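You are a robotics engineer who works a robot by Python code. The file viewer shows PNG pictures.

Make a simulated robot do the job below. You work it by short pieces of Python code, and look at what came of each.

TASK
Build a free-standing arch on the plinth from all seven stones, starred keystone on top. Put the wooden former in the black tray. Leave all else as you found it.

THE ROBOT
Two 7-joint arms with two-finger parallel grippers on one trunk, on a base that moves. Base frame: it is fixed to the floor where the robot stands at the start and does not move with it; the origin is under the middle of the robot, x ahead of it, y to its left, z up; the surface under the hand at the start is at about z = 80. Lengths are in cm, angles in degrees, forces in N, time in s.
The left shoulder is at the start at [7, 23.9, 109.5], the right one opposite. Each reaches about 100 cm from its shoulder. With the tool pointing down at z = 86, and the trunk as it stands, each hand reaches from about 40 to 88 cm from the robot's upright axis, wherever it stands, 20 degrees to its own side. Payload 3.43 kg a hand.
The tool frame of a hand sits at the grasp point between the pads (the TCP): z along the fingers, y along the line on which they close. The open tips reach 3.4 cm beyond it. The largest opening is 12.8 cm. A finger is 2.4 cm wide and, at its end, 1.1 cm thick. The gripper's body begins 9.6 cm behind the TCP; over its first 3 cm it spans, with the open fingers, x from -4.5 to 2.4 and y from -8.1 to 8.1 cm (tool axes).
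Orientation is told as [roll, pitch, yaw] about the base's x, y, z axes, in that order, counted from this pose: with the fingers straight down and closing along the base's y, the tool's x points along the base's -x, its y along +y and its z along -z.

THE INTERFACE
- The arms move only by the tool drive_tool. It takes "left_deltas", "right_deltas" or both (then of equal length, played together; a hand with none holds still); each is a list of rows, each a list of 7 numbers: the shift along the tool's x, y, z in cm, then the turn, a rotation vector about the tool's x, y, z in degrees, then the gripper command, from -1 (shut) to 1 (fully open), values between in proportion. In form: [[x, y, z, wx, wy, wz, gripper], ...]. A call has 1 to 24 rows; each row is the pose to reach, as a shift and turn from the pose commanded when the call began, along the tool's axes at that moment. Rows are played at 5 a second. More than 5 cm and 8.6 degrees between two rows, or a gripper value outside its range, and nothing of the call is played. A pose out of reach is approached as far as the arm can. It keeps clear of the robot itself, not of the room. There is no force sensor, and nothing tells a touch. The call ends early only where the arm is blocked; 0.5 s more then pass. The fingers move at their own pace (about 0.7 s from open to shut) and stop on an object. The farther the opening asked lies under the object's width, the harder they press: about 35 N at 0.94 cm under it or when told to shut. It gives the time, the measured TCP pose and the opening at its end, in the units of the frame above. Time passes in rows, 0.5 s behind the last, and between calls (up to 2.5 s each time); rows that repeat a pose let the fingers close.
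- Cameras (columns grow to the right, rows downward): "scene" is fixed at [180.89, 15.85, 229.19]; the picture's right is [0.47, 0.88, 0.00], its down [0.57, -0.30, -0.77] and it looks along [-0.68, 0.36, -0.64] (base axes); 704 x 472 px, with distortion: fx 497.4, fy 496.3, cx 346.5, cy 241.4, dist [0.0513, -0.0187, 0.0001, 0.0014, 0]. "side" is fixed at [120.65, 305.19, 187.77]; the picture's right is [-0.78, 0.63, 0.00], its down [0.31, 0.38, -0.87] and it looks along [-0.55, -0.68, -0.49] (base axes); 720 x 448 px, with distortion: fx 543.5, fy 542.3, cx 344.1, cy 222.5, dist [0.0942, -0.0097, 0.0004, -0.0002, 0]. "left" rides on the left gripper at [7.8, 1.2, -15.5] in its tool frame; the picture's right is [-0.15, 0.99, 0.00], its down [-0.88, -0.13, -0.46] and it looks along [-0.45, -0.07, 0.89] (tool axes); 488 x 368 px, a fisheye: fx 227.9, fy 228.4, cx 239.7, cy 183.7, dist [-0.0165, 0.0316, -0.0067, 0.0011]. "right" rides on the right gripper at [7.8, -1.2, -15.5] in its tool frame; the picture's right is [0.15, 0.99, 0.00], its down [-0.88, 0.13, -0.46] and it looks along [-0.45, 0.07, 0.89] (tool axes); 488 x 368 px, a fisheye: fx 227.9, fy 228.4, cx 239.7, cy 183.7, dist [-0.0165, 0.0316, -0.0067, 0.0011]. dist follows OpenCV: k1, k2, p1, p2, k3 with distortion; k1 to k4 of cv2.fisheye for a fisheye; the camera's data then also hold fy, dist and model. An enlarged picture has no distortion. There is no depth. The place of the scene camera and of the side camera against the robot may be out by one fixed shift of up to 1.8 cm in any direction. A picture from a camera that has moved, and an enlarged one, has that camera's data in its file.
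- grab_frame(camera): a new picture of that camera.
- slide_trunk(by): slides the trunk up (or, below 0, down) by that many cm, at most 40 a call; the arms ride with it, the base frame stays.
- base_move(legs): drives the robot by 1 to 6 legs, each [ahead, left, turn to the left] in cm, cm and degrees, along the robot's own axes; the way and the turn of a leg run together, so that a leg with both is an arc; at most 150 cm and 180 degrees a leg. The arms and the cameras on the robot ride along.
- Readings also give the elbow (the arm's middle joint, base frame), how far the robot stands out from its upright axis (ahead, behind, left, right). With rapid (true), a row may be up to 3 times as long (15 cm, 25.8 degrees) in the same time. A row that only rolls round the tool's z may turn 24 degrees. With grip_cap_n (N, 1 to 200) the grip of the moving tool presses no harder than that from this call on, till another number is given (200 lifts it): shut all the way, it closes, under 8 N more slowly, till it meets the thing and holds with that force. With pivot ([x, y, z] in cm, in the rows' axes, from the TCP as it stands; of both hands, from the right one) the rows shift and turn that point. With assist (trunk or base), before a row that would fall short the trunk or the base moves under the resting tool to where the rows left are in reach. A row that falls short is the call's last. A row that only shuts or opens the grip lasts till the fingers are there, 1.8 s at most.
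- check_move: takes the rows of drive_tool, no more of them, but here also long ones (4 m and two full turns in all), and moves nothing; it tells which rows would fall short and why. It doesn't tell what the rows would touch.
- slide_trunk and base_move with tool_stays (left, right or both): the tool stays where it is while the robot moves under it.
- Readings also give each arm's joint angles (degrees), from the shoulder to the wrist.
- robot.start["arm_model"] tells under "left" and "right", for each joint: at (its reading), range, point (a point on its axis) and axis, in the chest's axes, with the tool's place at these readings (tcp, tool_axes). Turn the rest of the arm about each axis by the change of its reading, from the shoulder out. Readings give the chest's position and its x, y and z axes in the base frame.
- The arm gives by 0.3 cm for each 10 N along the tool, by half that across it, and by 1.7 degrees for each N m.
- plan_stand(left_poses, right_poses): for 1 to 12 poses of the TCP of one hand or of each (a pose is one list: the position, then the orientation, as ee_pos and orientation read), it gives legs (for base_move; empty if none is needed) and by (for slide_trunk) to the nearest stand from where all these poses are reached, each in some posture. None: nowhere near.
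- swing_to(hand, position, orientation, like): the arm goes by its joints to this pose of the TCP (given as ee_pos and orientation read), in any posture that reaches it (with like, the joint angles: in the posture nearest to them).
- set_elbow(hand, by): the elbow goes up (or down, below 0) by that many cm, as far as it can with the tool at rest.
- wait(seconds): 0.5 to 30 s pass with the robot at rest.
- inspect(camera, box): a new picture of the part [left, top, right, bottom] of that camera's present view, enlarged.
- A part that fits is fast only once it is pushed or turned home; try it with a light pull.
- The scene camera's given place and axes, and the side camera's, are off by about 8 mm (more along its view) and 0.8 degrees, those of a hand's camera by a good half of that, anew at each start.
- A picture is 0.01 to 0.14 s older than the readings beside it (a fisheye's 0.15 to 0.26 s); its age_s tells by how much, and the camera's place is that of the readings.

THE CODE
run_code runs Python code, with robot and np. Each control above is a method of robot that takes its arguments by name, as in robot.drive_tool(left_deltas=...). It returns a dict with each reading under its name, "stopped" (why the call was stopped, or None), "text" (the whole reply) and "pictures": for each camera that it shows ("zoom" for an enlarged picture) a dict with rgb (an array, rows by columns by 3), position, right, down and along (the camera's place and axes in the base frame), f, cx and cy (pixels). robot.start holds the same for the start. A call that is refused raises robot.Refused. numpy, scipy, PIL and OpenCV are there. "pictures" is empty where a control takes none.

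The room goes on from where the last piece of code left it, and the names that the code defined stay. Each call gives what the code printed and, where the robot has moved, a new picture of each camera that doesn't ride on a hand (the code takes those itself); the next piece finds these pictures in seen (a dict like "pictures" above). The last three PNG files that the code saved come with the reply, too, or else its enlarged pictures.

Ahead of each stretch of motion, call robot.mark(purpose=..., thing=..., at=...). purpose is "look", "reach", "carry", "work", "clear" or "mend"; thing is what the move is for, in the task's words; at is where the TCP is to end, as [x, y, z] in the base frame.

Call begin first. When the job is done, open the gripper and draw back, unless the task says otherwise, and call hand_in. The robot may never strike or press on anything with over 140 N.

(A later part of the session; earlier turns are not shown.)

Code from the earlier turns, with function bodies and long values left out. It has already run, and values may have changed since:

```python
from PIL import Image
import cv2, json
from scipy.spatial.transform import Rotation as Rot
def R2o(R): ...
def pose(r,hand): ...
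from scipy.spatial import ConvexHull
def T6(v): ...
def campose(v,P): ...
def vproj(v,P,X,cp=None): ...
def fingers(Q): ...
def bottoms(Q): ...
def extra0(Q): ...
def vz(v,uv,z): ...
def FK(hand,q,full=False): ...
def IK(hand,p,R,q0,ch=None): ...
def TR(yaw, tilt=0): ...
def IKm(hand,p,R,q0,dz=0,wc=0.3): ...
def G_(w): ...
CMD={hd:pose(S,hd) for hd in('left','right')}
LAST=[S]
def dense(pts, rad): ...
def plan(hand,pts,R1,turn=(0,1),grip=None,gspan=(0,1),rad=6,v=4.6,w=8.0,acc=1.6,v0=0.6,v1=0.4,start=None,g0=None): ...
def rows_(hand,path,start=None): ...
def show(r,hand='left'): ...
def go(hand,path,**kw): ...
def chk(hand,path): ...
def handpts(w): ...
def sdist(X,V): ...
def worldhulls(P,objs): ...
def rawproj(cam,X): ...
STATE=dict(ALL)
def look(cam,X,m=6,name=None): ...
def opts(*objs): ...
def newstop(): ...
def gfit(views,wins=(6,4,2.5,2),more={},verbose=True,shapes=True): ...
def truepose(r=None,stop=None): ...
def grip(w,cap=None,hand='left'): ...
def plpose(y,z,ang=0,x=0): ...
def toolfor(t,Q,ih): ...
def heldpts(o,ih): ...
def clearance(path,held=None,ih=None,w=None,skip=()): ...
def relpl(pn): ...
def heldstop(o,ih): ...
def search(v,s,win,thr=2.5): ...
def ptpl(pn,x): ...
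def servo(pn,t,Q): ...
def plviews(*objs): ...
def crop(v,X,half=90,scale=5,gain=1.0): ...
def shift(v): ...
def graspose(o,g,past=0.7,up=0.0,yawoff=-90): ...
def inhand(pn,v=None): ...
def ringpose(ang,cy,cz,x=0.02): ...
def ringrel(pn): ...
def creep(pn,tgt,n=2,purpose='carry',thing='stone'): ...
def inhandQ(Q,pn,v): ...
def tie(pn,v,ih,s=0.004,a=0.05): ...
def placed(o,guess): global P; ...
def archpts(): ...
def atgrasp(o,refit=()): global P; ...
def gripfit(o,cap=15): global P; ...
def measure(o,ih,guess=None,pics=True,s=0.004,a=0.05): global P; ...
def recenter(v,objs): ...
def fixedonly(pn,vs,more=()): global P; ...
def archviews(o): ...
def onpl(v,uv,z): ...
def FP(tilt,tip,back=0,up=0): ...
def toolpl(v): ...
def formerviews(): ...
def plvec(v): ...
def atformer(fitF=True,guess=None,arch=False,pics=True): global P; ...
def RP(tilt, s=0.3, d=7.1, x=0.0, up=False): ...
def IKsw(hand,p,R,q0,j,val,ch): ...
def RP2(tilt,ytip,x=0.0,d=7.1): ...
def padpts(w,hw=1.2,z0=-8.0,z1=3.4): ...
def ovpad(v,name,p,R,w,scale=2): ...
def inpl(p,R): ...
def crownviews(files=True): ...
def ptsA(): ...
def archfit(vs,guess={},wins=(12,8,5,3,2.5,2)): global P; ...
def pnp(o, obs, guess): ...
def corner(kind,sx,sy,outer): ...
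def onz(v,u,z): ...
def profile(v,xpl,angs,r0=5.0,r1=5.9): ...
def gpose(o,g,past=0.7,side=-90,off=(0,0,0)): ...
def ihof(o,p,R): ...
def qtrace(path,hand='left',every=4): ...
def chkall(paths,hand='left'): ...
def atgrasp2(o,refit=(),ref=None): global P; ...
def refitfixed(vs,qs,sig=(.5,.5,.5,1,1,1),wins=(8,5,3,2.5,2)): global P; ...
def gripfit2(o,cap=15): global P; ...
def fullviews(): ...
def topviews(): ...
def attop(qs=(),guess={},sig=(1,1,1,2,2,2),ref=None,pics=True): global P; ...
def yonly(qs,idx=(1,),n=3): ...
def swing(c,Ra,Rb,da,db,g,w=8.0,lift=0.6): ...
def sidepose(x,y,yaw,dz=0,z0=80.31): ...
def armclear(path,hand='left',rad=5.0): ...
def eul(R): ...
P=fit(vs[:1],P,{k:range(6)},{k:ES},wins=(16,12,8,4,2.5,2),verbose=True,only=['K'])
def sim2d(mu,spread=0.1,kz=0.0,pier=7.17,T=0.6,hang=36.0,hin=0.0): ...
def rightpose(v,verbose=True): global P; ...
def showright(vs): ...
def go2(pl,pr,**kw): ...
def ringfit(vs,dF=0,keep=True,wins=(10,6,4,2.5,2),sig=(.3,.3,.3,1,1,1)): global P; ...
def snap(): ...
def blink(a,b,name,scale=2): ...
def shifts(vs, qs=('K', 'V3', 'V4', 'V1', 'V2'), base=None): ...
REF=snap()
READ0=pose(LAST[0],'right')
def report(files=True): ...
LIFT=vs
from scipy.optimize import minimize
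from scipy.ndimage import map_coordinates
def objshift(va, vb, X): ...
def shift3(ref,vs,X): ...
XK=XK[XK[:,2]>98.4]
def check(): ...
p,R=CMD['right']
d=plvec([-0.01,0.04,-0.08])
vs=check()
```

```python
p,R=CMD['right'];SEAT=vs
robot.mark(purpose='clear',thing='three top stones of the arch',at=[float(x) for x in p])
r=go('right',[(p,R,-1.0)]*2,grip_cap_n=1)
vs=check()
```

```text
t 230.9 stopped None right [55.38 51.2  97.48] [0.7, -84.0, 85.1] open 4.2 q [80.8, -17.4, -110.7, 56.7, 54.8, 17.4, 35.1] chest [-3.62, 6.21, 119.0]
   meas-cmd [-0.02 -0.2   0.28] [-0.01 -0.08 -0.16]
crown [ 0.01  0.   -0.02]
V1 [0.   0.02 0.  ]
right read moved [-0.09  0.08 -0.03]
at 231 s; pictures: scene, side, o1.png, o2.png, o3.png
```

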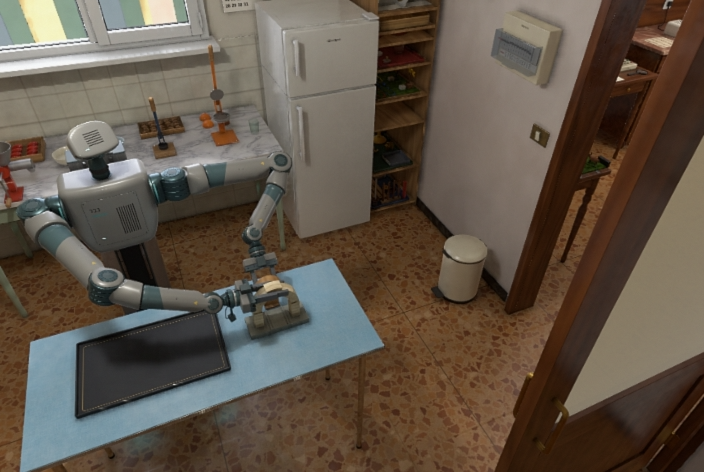

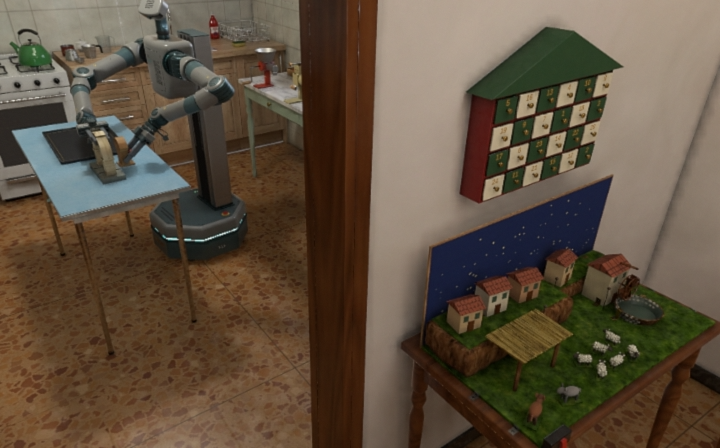

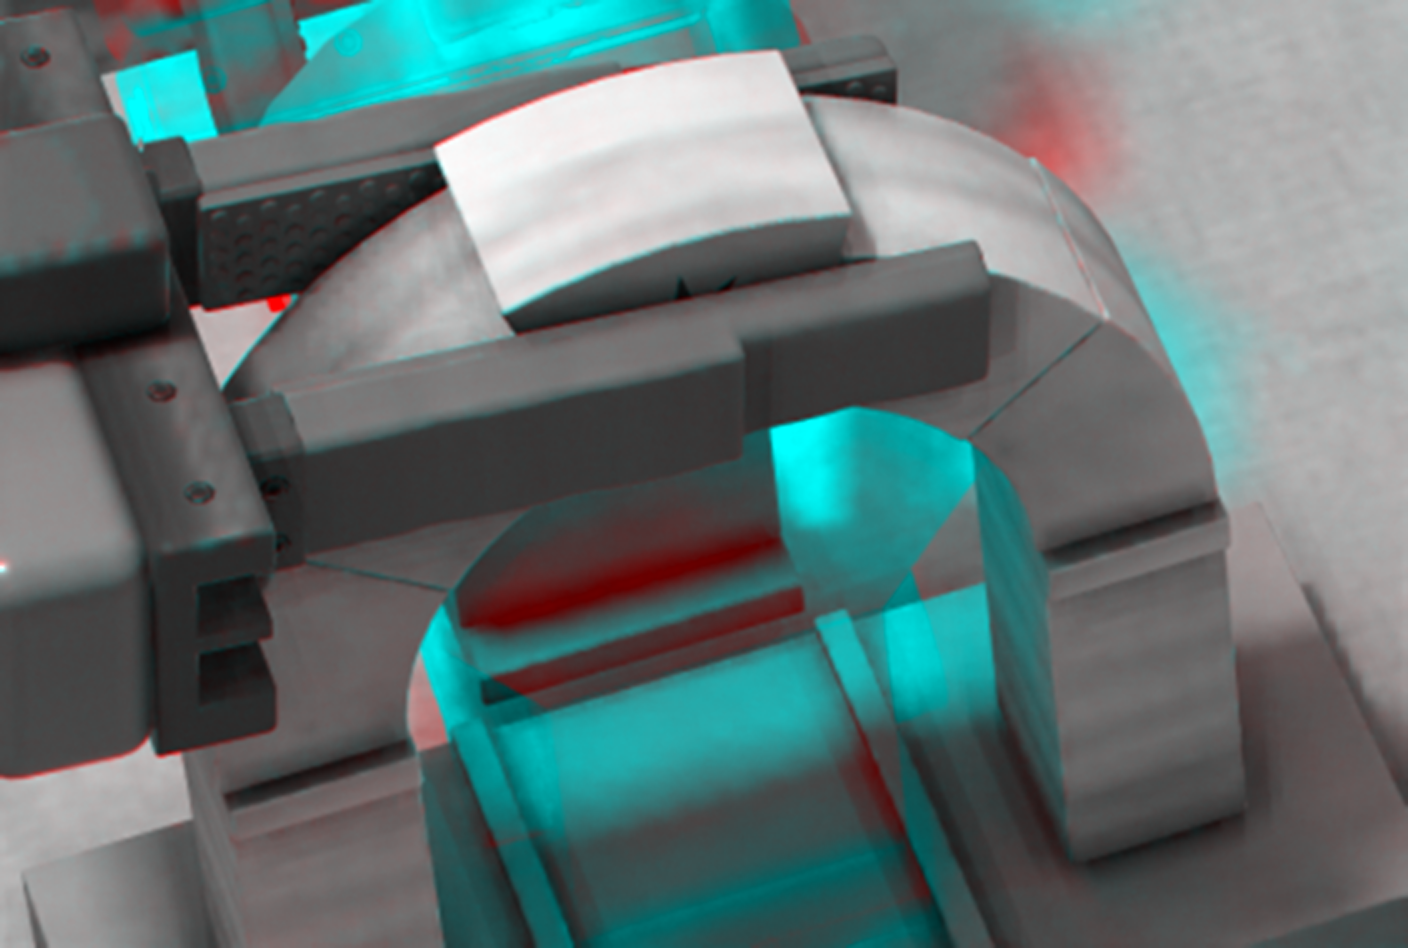

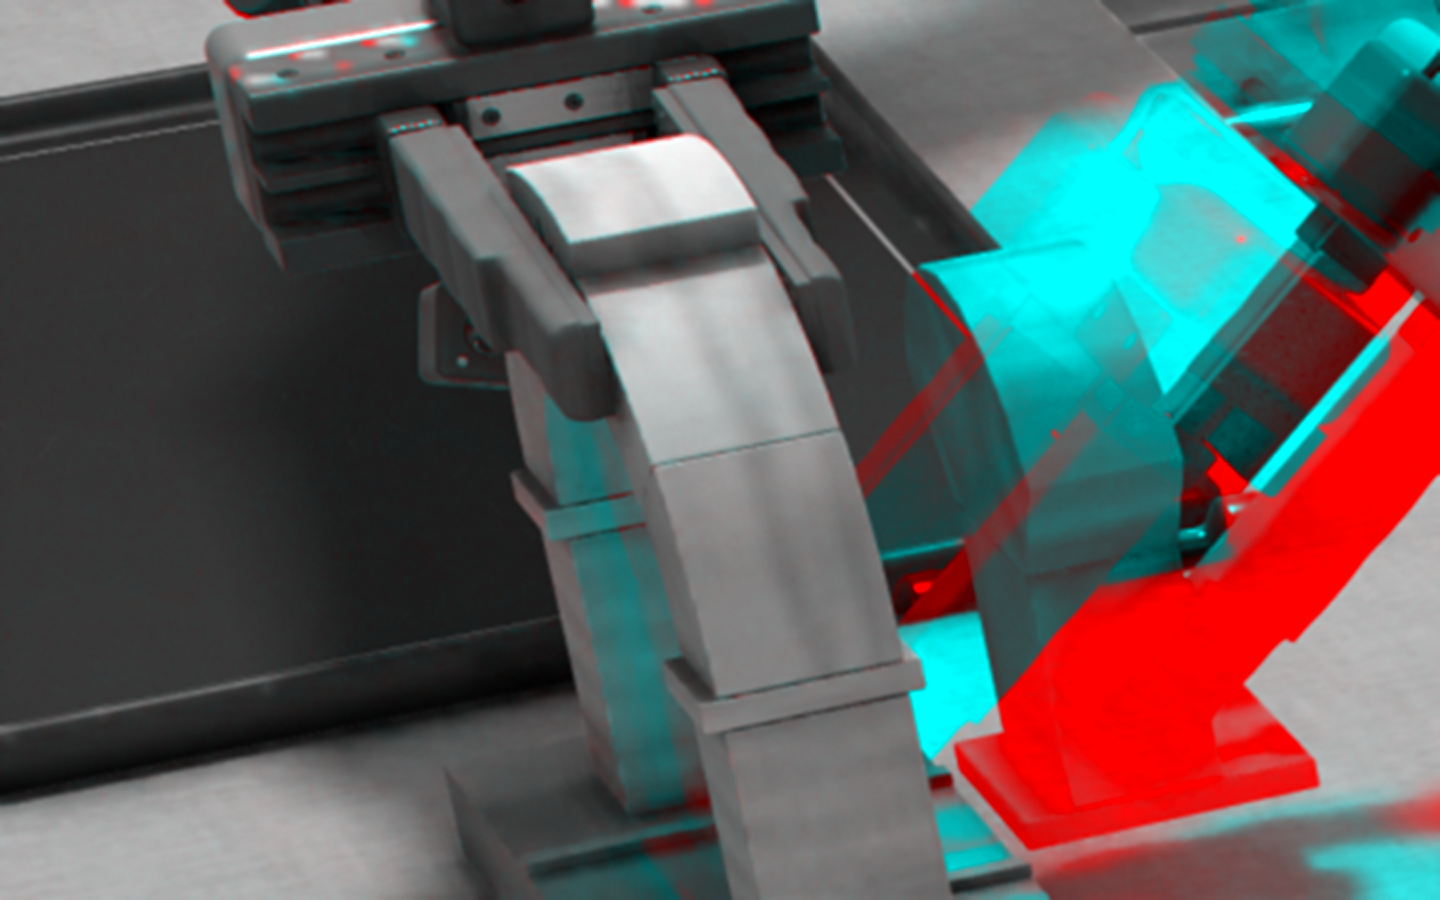

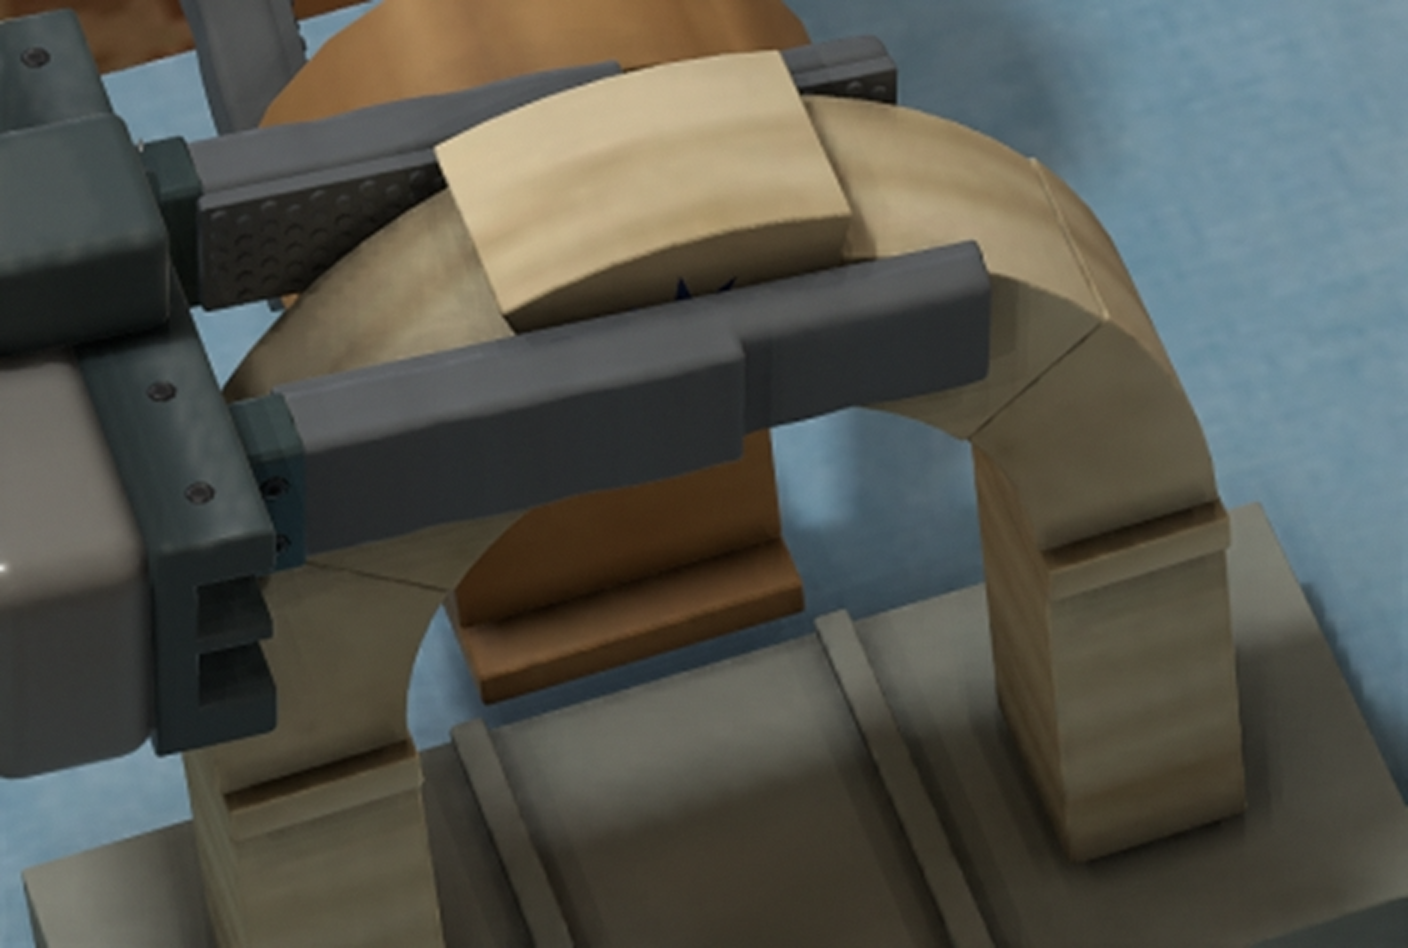

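```python
r=go('right',[(p,R,G_(6.4))])
vs=check()
```

```text
t 231.5 stopped None right [55.6  51.3  97.64] [1.0, -84.1, 84.8] open 6.43 q [80.9, -17.4, -110.7, 56.6, 54.8, 17.4, 35.2] chest [-3.64, 6.2, 119.0]
   meas-cmd [ 0.2  -0.1   0.44] [ 0.1  -0.05 -0.16]
crown [-0.01  0.   -0.05]
V1 [ 0.    0.02 -0.  ]
right read moved [0.13 0.2  0.13]
at 232 s; pictures: scene, side, o1.png, o2.png, o3.png
```

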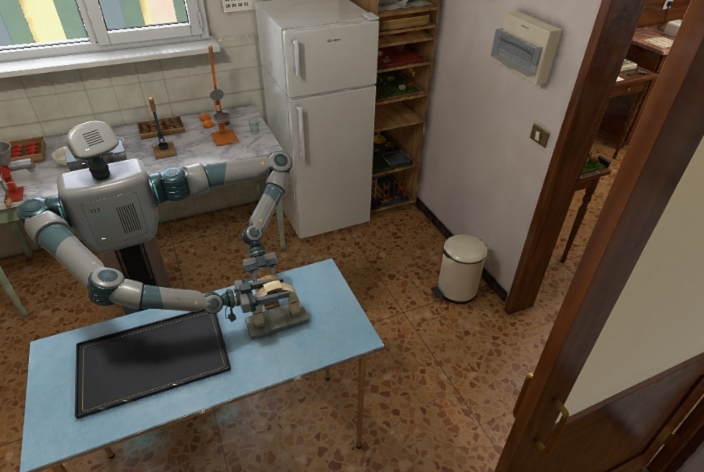

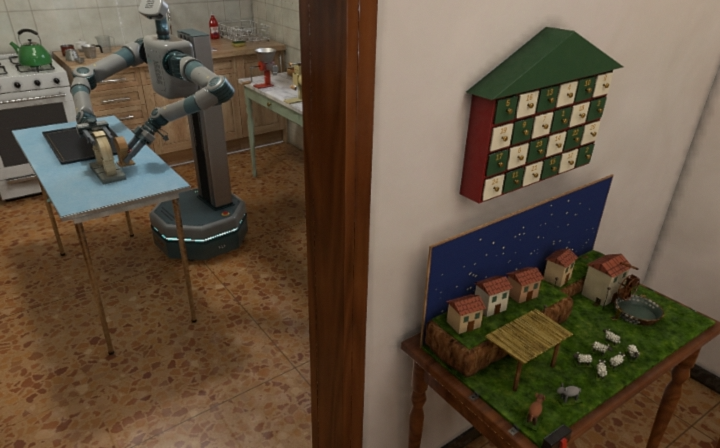

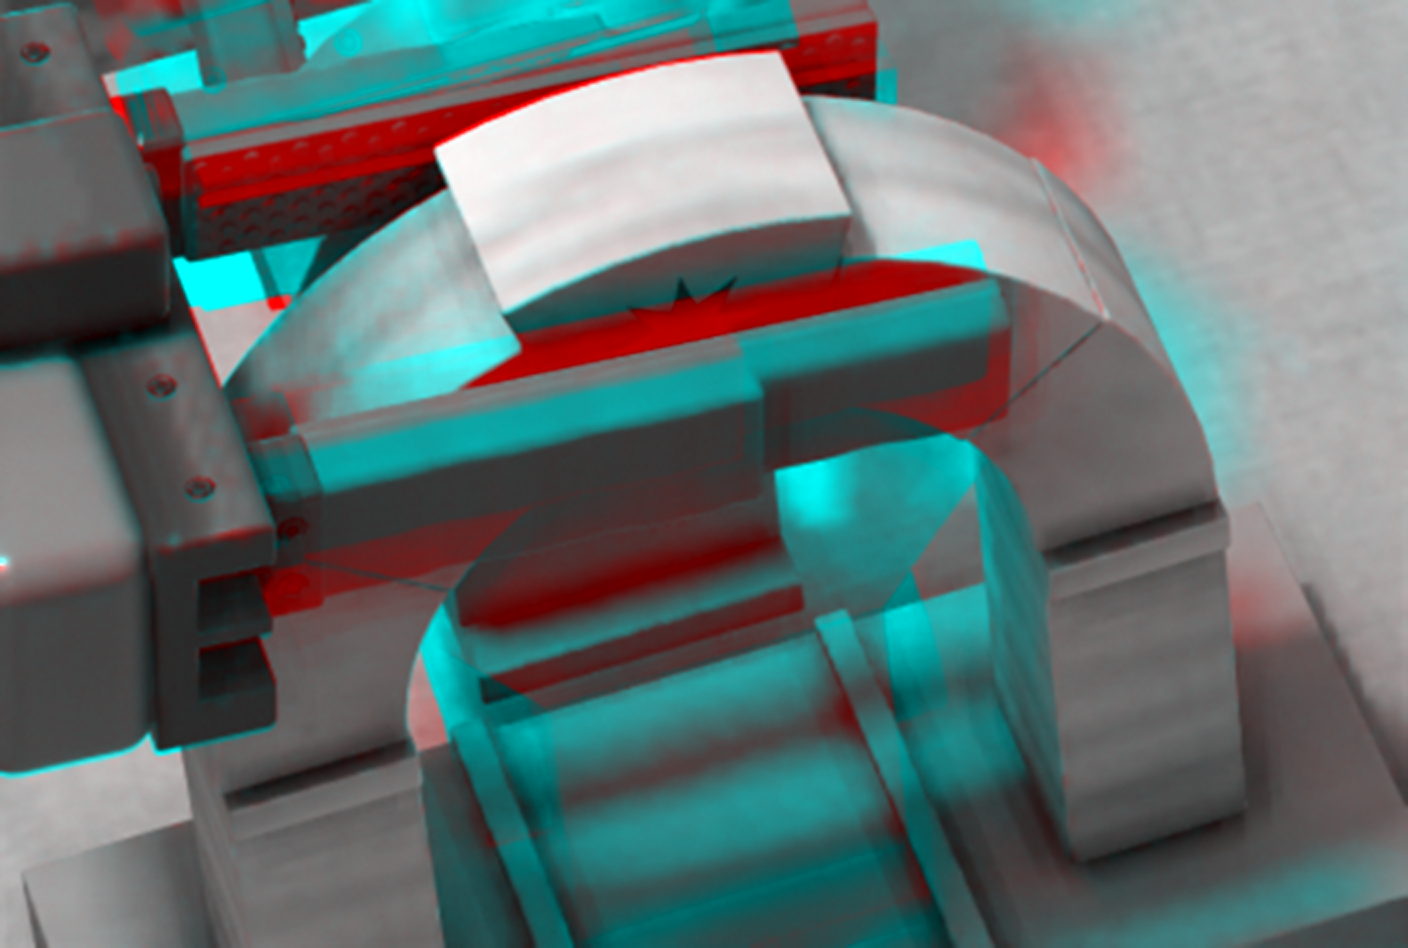

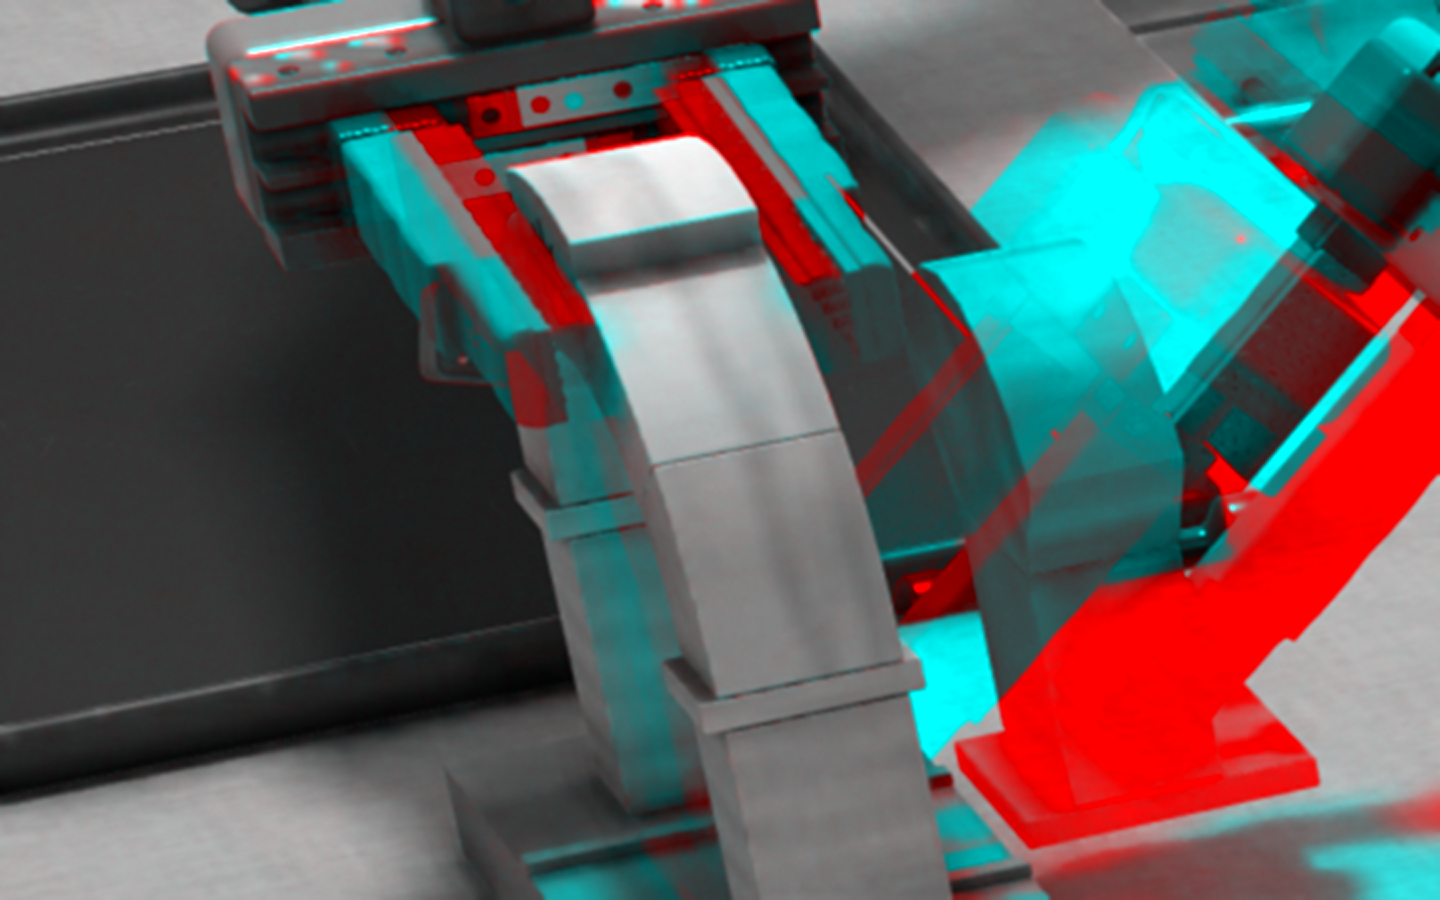

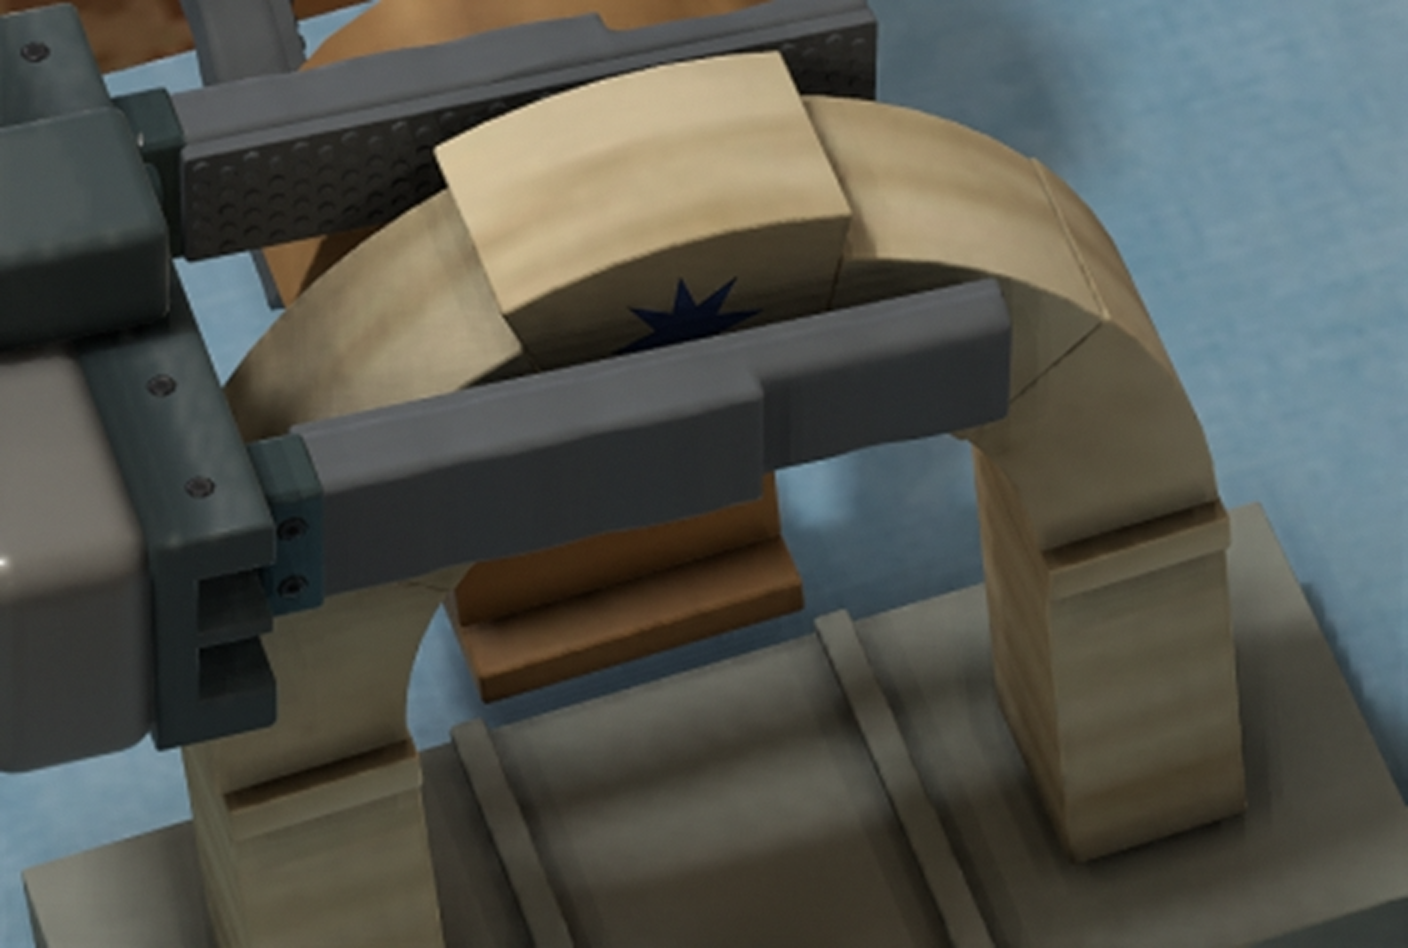

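```python
FREE=vs
p,R=CMD['right'];ppark=np.array([45.,-22,110]);Rpark=TR(20,25)
pa1=p-R[:,2]*13+[0,0,1.0];pa2=p-R[:,2]*24+[0,0,3]
path=plan('right',[pa1,pa2,np.array([50,0,108.]),ppark],Rpark,turn=(0.25,1.0),grip=G_(7.4),gspan=(0.02,0.1),rad=[4,8,15],v=4.6,acc=0.7,v0=0.4,v1=0.5)
chk('right',path);clearance(path[:9]);qtrace(path,'right',every=4)
```

```text
24 rows: every row is in reach
9 rows F:1.0/z88.8 F:0.9/z89.0 K:1.2/z89.4 F:1.4/z89.9 V4:1.5/z90.6 V2:3.8/z91.5 V4:8.1/z92.7 A:10.5/z94.5 A:13.6/z96.5
0 [55.3 50.7 97.3] [  81.  -17. -112.   56.   55.   18.   36.] 0.0 elbow [ 42.  -2. 111.] wrist [ 54.  27. 100.]
4 [54.7 41.1 99.1] [  79.   -1. -103.   78.   54.   10.   27.] 0.0 elbow [ 45. -14. 111.] wrist [ 53.  18. 102.]
8 [ 53.2  23.9 103.4] [ 77.  23. -91. 108.  52. -12.  30.] 0.0 elbow [ 43. -32. 110.] wrist [ 49.   1. 109.]
12 [ 50.8   6.7 106.6] [ 86.  41. -84. 130.  57. -46.  51.] 0.0 elbow [ 37. -44. 117.] wrist [ 41. -11. 120.]
16 [ 47.9  -8.9 108.8] [100.  54. -85. 137.  78. -70.  57.] 0.0 elbow [ 31. -51. 124.] wrist [ 37. -18. 128.]
20 [ 45.7 -18.8 109.7] [105.  63. -85. 137.  88. -81.  54.] 0.0 elbow [ 25. -55. 125.] wrist [ 36. -23. 131.]
23 [ 45. -22. 110.] [107.  66. -85. 136.  90. -83.  51.] 0.0 elbow [ 22. -56. 125.] wrist [ 36. -25. 131.]
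at 232 s; pictures: scene, side
```

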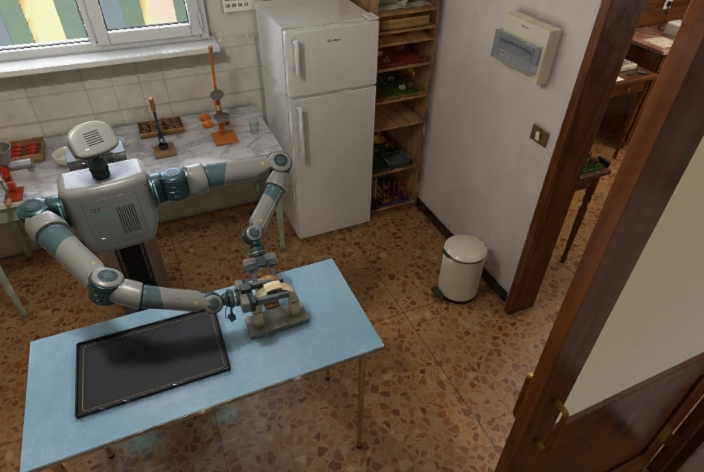

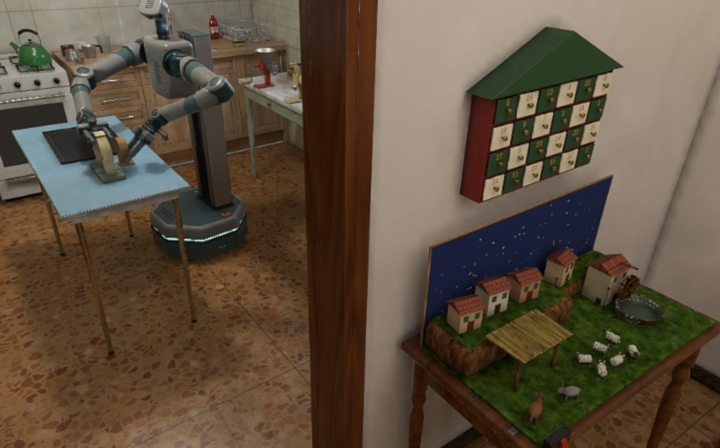

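```python
robot.mark(purpose='clear',thing='arch',at=[float(x) for x in ppark])
r=go('right',path);show(r,'left')
vs=snap();print('crown since release',shift3(FREE,vs,XK)[0]);X=opts('V1');print('V1',shift3(FREE,vs,X[X[:,2]<92.5])[0])
ALONE=vs
vl=atformer(guess=plpose(0,0.35,0,-8.0),arch=True)
```

```text
t 237.7 stopped None right [ 44.79 -22.17 110.07] [0.1, -25.2, 19.7] open 7.38 q [101.6, 66.4, -78.3, 136.9, 89.7, -85.9, 52.0] chest [-3.76, 5.87, 118.97]
   meas-cmd [-0.21 -0.17  0.07] [ 0.15 -0.16 -0.26]
t 237.7 stopped None left [45.21 50.44 87.52] [-0.3, -49.7, -4.0] open 5.99 q [89.5, 91.2, -122.8, 135.0, 10.7, -41.4, 79.1] chest [-3.76, 5.87, 118.97]
   meas-cmd [ 0.01 -0.04  0.12] [-0.17  0.31 -0.18]
crown since release [-0.  0. -0.]
V1 [-0. -0.  0.]
left99  A:13/0.95 B:37/0.24 PL:124/0.14 F:119/0.24
left99  A:12/0.80 B:34/0.23 PL:130/0.12 F:112/0.26
scene99  A:146/0.28 B:112/0.21 K:114/0.45 V1:63/0.67 V2:88/0.77 V3:78/0.36 V4:84/0.15 PL:186/0.30 F:178/0.37
side99  A:80/0.23 B:150/0.27 K:82/0.46 V1:82/0.45 V2:38/0.32 V3:78/0.21 V4:29/0.67 PL:147/0.26 F:212/0.42
e_left_99 [-0.17  0.01 -0.15 -0.03 -0.06  0.05] +- [0.02 0.02 0.01 0.04 0.08 0.07]
F_99 [47.31 50.38 82.52  0.06  0.26 -3.79] +- [0.01 0.01 0.01 0.11 0.08 0.13]
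pads centre [-8.69 -0.04  3.94] y axis (deg) [-0.01 -0.15] tilt 49.67680186011367
former (array([-8.16, -0.03,  0.49]), array([0.06, 0.26, 0.25]))
   A (array([-0.04, -7.14,  8.02]), array([ 0.01, -0.03,  0.14]))
   V3 x -0.00 centre y 0.03 z 8.08 ang 35.44 pitch -0.19 yaw -0.07
   V4 x -0.01 centre y -0.08 z 8.08 ang -35.53 pitch -0.10 yaw 0.07
   K x -0.00 centre y -0.07 z 8.01 ang 0.19 pitch 0.04 yaw -0.00
   V2 x -0.02 centre y -0.15 z 8.09 ang -71.98 pitch 0.06 yaw 0.02
   V1 x -0.00 centre y 0.12 z 8.12 ang 72.10 pitch -0.16 yaw -0.29
   B (array([0.04, 7.2 , 8.02]), array([-0.07, -0.1 ,  0.32]))
at 238 s; pictures: scene, side, o1.png, o2.png, o3.png
```

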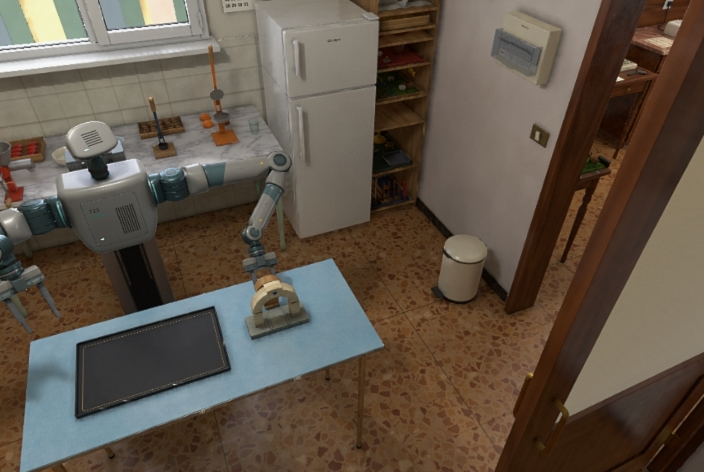

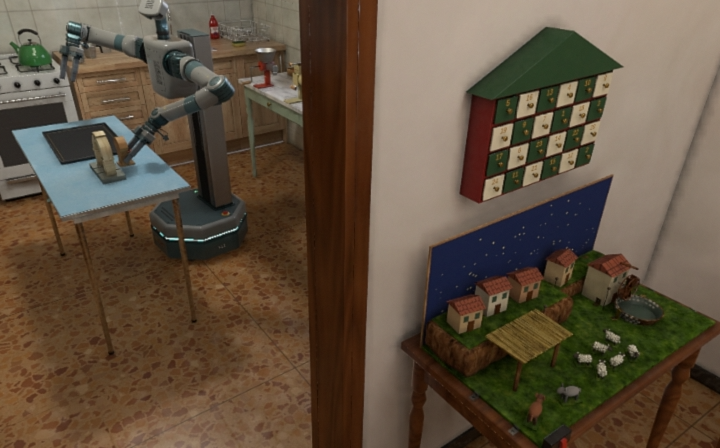

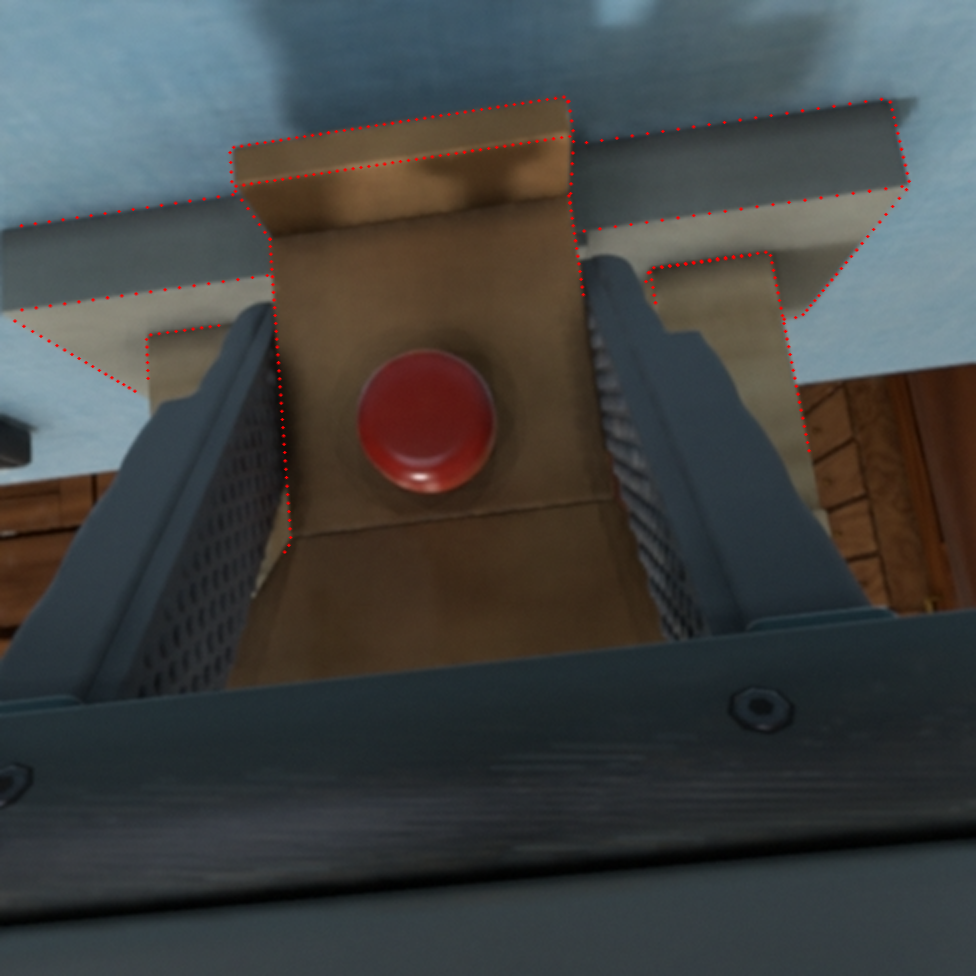

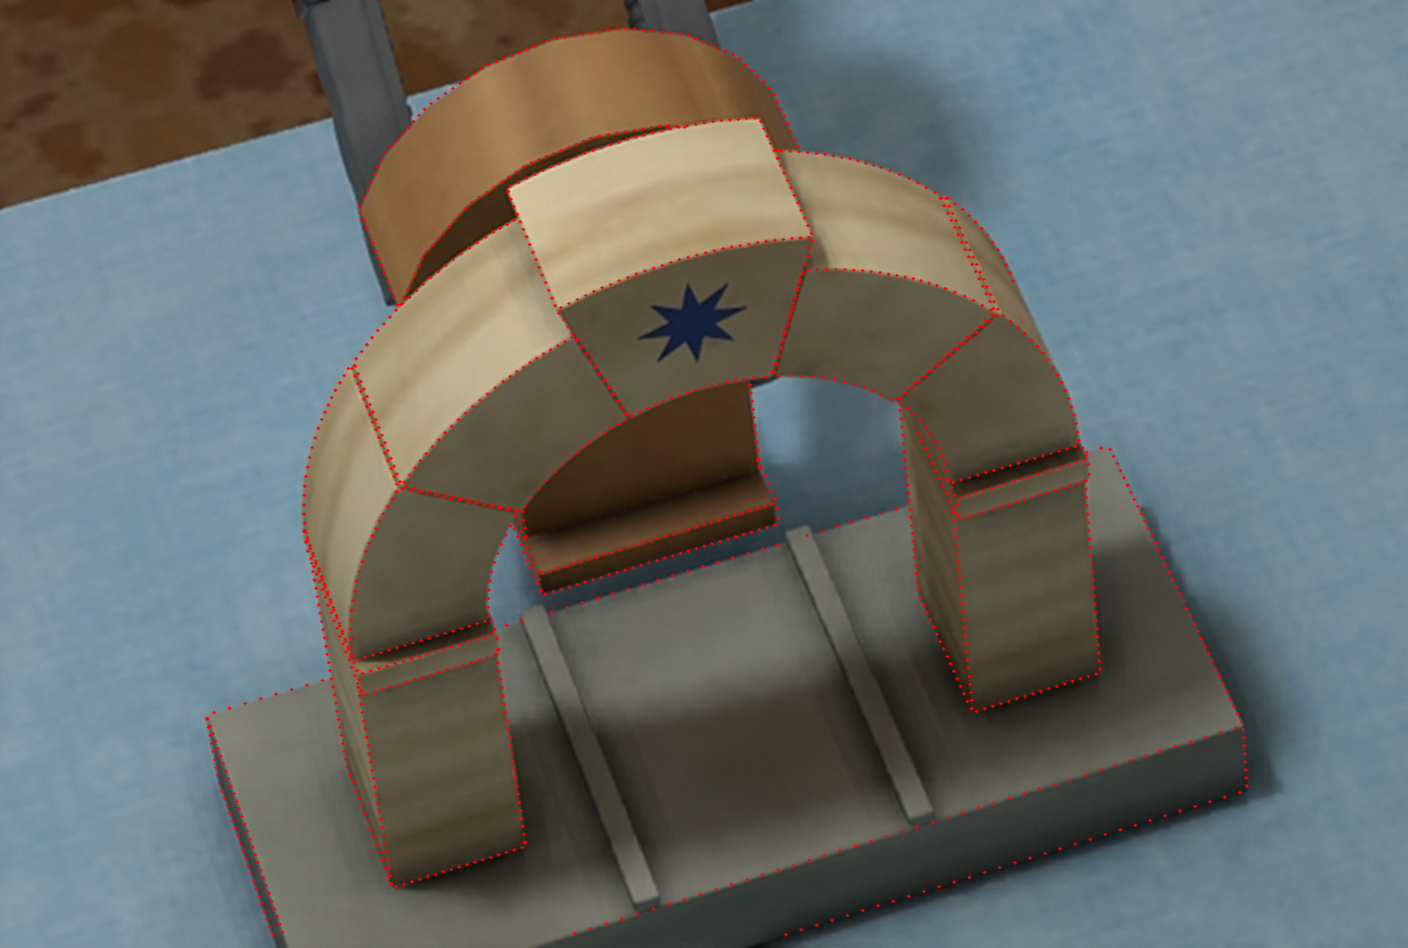

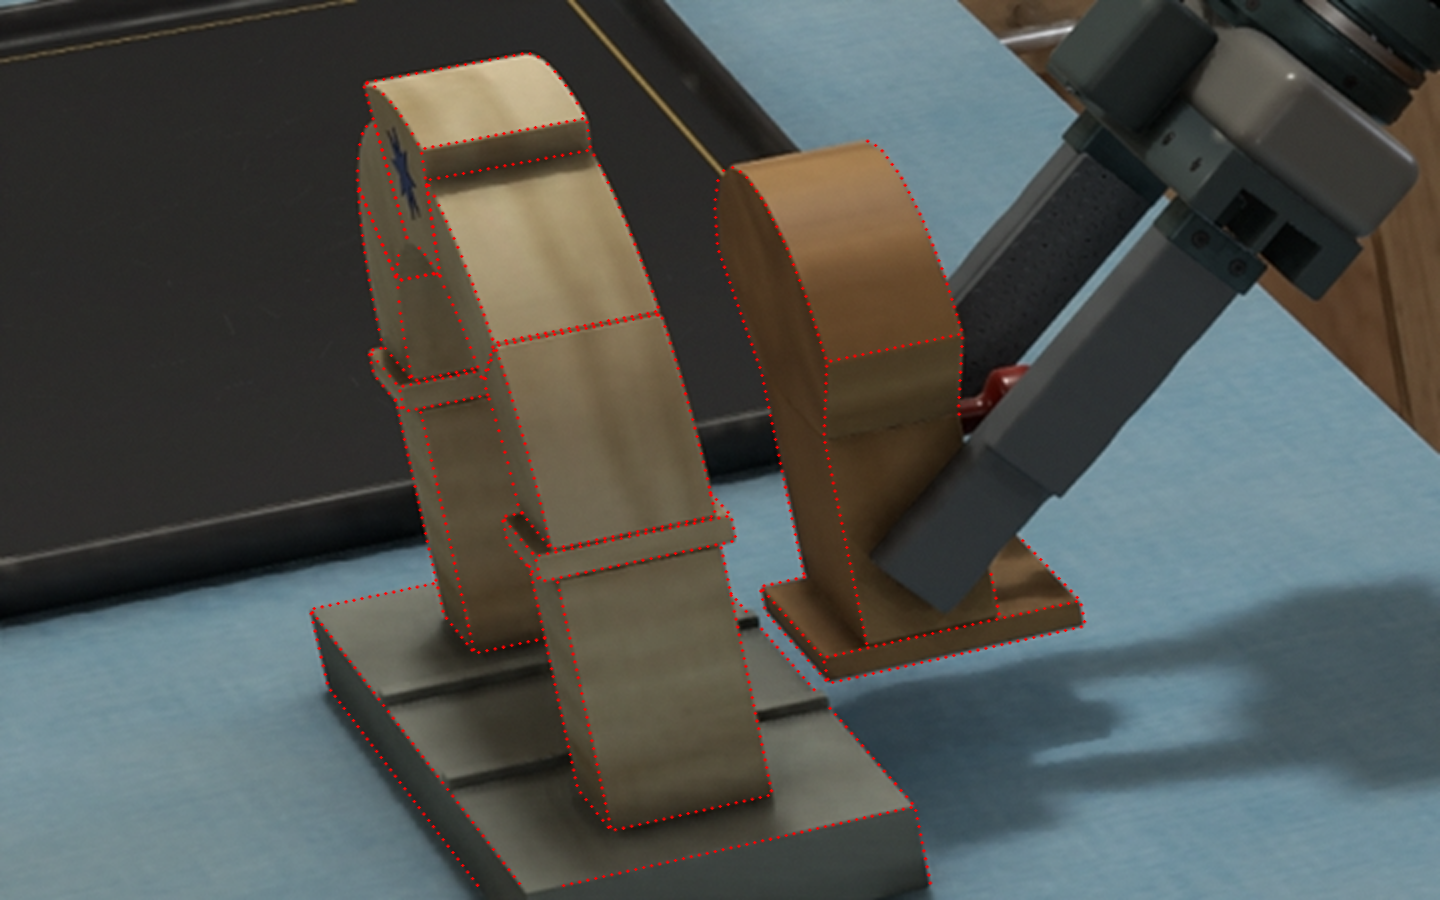

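```python
IHF=inhand(STATE['F']);print(IHF[0])
pe,RL=CMD['left']
for (x,y,yaw) in[(53,8,-55),(54,10,-45),(52,10,-60)]:
    tP=np.array([x,y,80.28+0.4]);QP=Rot.from_euler('z',yaw,degrees=True).as_matrix();pP,RPl=toolfor(tP,QP,IHF)
    path=plan('left',[pe+[-1.0,-3,3],np.array([44.,33,92]),pP+[0,0.5,5.5],pP],RPl,turn=(0.12,0.8),rad=[3,10,4],v=4.0,acc=0.9,v0=0.4,v1=0.2)
    print((x,y,yaw),pP,R2o(RPl));clearance(path,'F',IHF,w=6.0);chk('left',path);armclear(path);qtrace(path,every=4)
```

```text
[2.28 0.07 4.83]
(53, 8, -55) [51.69  9.8  85.53] [ -0.32 -49.94 -54.99]
17 rows PL:0.8/z83.1 PL:1.9/z84.2 PL:3.1/z85.4 A:2.9/z86.0 A:2.4/z86.5 A:3.6/z86.7 PL:4.8/z86.9 V4:7.0/z86.9 A:5.9/z86.7 V4:8.9/z86.6 V4:9.5/z86.4 V4:9.7/z86.3 V4:10.0/z85.3 PL:10.9/z83.6 PL:11.2/z82.1 PL:11.3/z81.1 PL:11.4/z80.7
17 rows: left hand would fall short: row 4, 5, 6, 7 (row 4: joint 4 at its end (1 is at the shoulder); short by 1.0 cm and 1.0 degrees; another posture of the arm reaches the last pose; with assist the robot looks for a place from which the rows are in reach)
arm clearance [4.0, 5.0, 6.0, 6.0, 7.0, 9.0, 10.0, 11.0, 13.0, 14.0, 15.0, 16.0, 16.0, 15.0, 13.0, 13.0, 12.0]
0 [45.  49.9 88. ] [  89.   91. -123.  135.   10.  -42.   80.] 0.0 elbow [  5.  72. 117.] wrist [ 27.  51. 103.]
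4 [44.1 39.1 91.3] [  96.   81. -128.  144.   12.  -50.   81.] 0.98 elbow [ 12.  71. 118.] wrist [ 27.  44. 106.]
8 [47.2 23.6 91.6] [ 103.   59. -133.  139.   13.  -35.   78.] 0.0 elbow [ 27.  65. 122.] wrist [ 34.  36. 107.]
12 [51.3 11.3 90.2] [  99.   40. -127.  127.   16.  -29.   79.] 0.0 elbow [ 37.  55. 123.] wrist [ 41.  26. 105.]
16 [51.7  9.8 85.5] [  91.   38. -125.  123.   11.  -30.   80.] 0.0 elbow [ 38.  54. 118.] wrist [ 41.  25. 101.]
(54, 10, -45) [52.39 11.54 85.53] [ -0.32 -49.94 -44.99]
17 rows PL:0.8/z83.1 PL:1.9/z84.2 PL:3.1/z85.4 A:3.0/z86.0 A:2.5/z86.4 A:3.3/z86.7 PL:4.8/z86.8 A:7.3/z86.8 A:6.9/z86.7 V4:8.2/z86.6 PL:10.3/z86.4 PL:10.1/z86.3 V4:11.1/z85.2 PL:11.1/z83.5 PL:11.3/z82.1 PL:11.4/z81.1 PL:11.5/z80.7
17 rows: left hand would fall short: row 4, 5, 6, 7, 8 (row 4: joint 4 at its end (1 is at the shoulder); short by 0.8 cm and 0.0 degrees; another posture of the arm reaches the last pose; with assist the robot looks for a place from which the rows are in reach)
arm clearance [4.0, 5.0, 6.0, 6.0, 7.0, 9.0, 10.0, 11.0, 13.0, 14.0, 16.0, 16.0, 16.0, 15.0, 14.0, 13.0, 13.0]
0 [45.  49.9 88. ] [  89.   91. -123.  135.   10.  -42.   80.] 0.0 elbow [  5.  72. 117.] wrist [ 27.  51. 103.]
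4 [44.1 39.5 91.3] [  96.   81. -128.  144.   11.  -51.   83.] 1.1 elbow [ 12.  71. 118.] wrist [ 27.  44. 106.]
8 [47.4 24.5 91.6] [ 103.   58. -134.  141.    9.  -44.   87.] 0.0 elbow [ 28.  64. 123.] wrist [ 33.  35. 107.]
12 [52.  12.8 90. ] [  99.   39. -128.  130.   12.  -40.   89.] 0.0 elbow [ 37.  55. 122.] wrist [ 39.  26. 105.]
16 [52.4 11.5 85.5] [  92.   37. -127.  126.    7.  -41.   91.] 0.0 elbow [ 39.  53. 118.] wrist [ 40.  24. 101.]
(52, 10, -60) [50.85 11.91 85.53] [ -0.32 -49.94 -59.99]
17 rows PL:0.8/z83.1 PL:1.9/z84.2 PL:3.1/z85.4 A:2.9/z86.0 A:2.4/z86.4 A:3.4/z86.7 PL:4.8/z86.8 V2:6.5/z86.8 A:5.9/z86.8 V4:7.5/z86.6 A:8.7/z86.5 A:8.6/z86.3 V4:8.4/z85.3 PL:9.7/z83.6 PL:8.4/z82.1 PL:8.5/z81.1 PL:8.6/z80.7
17 rows: left hand would fall short: row 4, 5, 6, 7 (row 4: joint 4 at its end (1 is at the shoulder); short by 0.5 cm and 0.0 degrees; another posture of the arm reaches the last pose; with assist the robot looks for a place from which the rows are in reach)
arm clearance [4.0, 5.0, 6.0, 6.0, 7.0, 8.0, 9.0, 10.0, 11.0, 12.0, 13.0, 14.0, 14.0, 13.0, 12.0, 11.0, 11.0]
0 [45.  49.9 88. ] [  89.   91. -123.  135.   10.  -42.   80.] 0.0 elbow [  5.  72. 117.] wrist [ 27.  51. 103.]
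4 [44.1 39.3 91.3] [  94.   83. -125.  144.   13.  -48.   78.] 0.59 elbow [ 11.  72. 118.] wrist [ 27.  44. 106.]
8 [46.6 25.4 91.6] [ 102.   64. -131.  138.   21.  -30.   66.] 0.0 elbow [ 24.  67. 121.] wrist [ 34.  38. 107.]
12 [50.5 13.3 90.1] [  98.   45. -127.  126.   23.  -22.   66.] 0.0 elbow [ 35.  58. 122.] wrist [ 42.  29. 105.]
16 [50.8 11.9 85.5] [  90.   43. -123.  123.   18.  -24.   67.] 0.0 elbow [ 36.  56. 117.] wrist [ 42.  28. 101.]
at 238 s; pictures: scene, side
```

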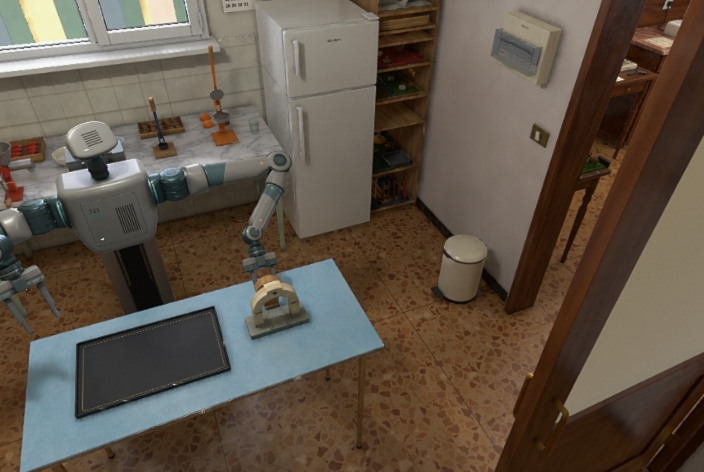

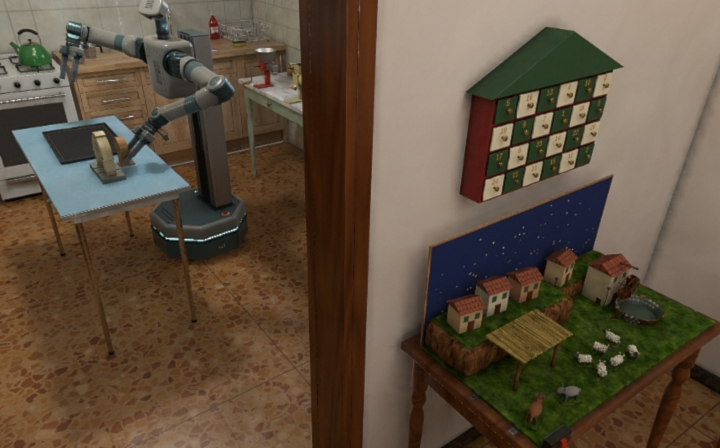

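```python
WH=[(o,ConvexHull(V).equations) for o,V in worldhulls(P,{o:pn for o,pn in STATE.items() if o not in('F','PL')})]
XH=np.r_[handpts(6.0),heldpts('F',IHF)]
def evalpath(path):
    q=np.array(LAST[0]['left_joint angles']);ch=np.array(LAST[0]['chest position']);q4=0;cl=99;em=0
    for p,R,g in path[:10]:
        q,e=IK('left',p,R,q,ch);q4=max(q4,q[3]);em=max(em,e);X=p+XH@R.T;cl=min(cl,min((X@eq[:,:3].T+eq[:,3]).max(1).min() for o,eq in WH))
    return round(q4,1),round(cl,2),round(em,2)
tP=np.array([53,9,80.28+0.4]);QP=Rot.from_euler('z',-60,degrees=True).as_matrix();pP,RPl=toolfor(tP,QP,IHF)
res=[]
for dx in(-1.2,-0.6,0):
  for x2 in(43.5,44.5,45.5):
    for z in(88.3,89):
      for tu in[(0,0.45),(0,0.6),(0.05,0.55),(0.05,0.7)]:
        pth=plan('left',[np.array([pe[0]+dx,pe[1]-3,z]),np.array([x2,34,z]),pP+[0,1.0,4.0],pP],RPl,turn=tu,rad=[3,8,3.5],v=3.6,acc=0.8,v0=0.4,v1=0.2)
        res.append((evalpath(pth),dx,x2,z,tu))
for r_ in sorted([r_ for r_ in res if r_[0][0]<=142],key=lambda a:-a[0][1])[:10]: print(r_)
```

```text
((np.float64(139.8), np.float64(2.85), np.float64(0.0)), -1.2, 43.5, 89, (0.05, 0.55))
((np.float64(138.8), np.float64(2.82), np.float64(0.0)), -1.2, 43.5, 89, (0, 0.6))
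((np.float64(141.5), np.float64(2.8), np.float64(0.0)), -1.2, 43.5, 89, (0.05, 0.7))
((np.float64(138.4), np.float64(2.71), np.float64(0.0)), -1.2, 43.5, 88.3, (0, 0.6))
((np.float64(141.3), np.float64(2.67), np.float64(0.0)), -0.6, 43.5, 89, (0.05, 0.7))
((np.float64(139.4), np.float64(2.66), np.float64(0.0)), -1.2, 43.5, 88.3, (0.05, 0.55))
((np.float64(138.4), np.float64(2.64), np.float64(0.0)), -0.6, 43.5, 89, (0, 0.6))
((np.float64(139.4), np.float64(2.64), np.float64(0.0)), -0.6, 43.5, 89, (0.05, 0.55))
((np.float64(138.0), np.float64(2.63), np.float64(0.0)), -0.6, 43.5, 88.3, (0, 0.6))
((np.float64(140.8), np.float64(2.63), np.float64(0.0)), -0.6, 43.5, 88.3, (0.05, 0.7))
at 238 s; pictures: none, as the robot has not moved
```

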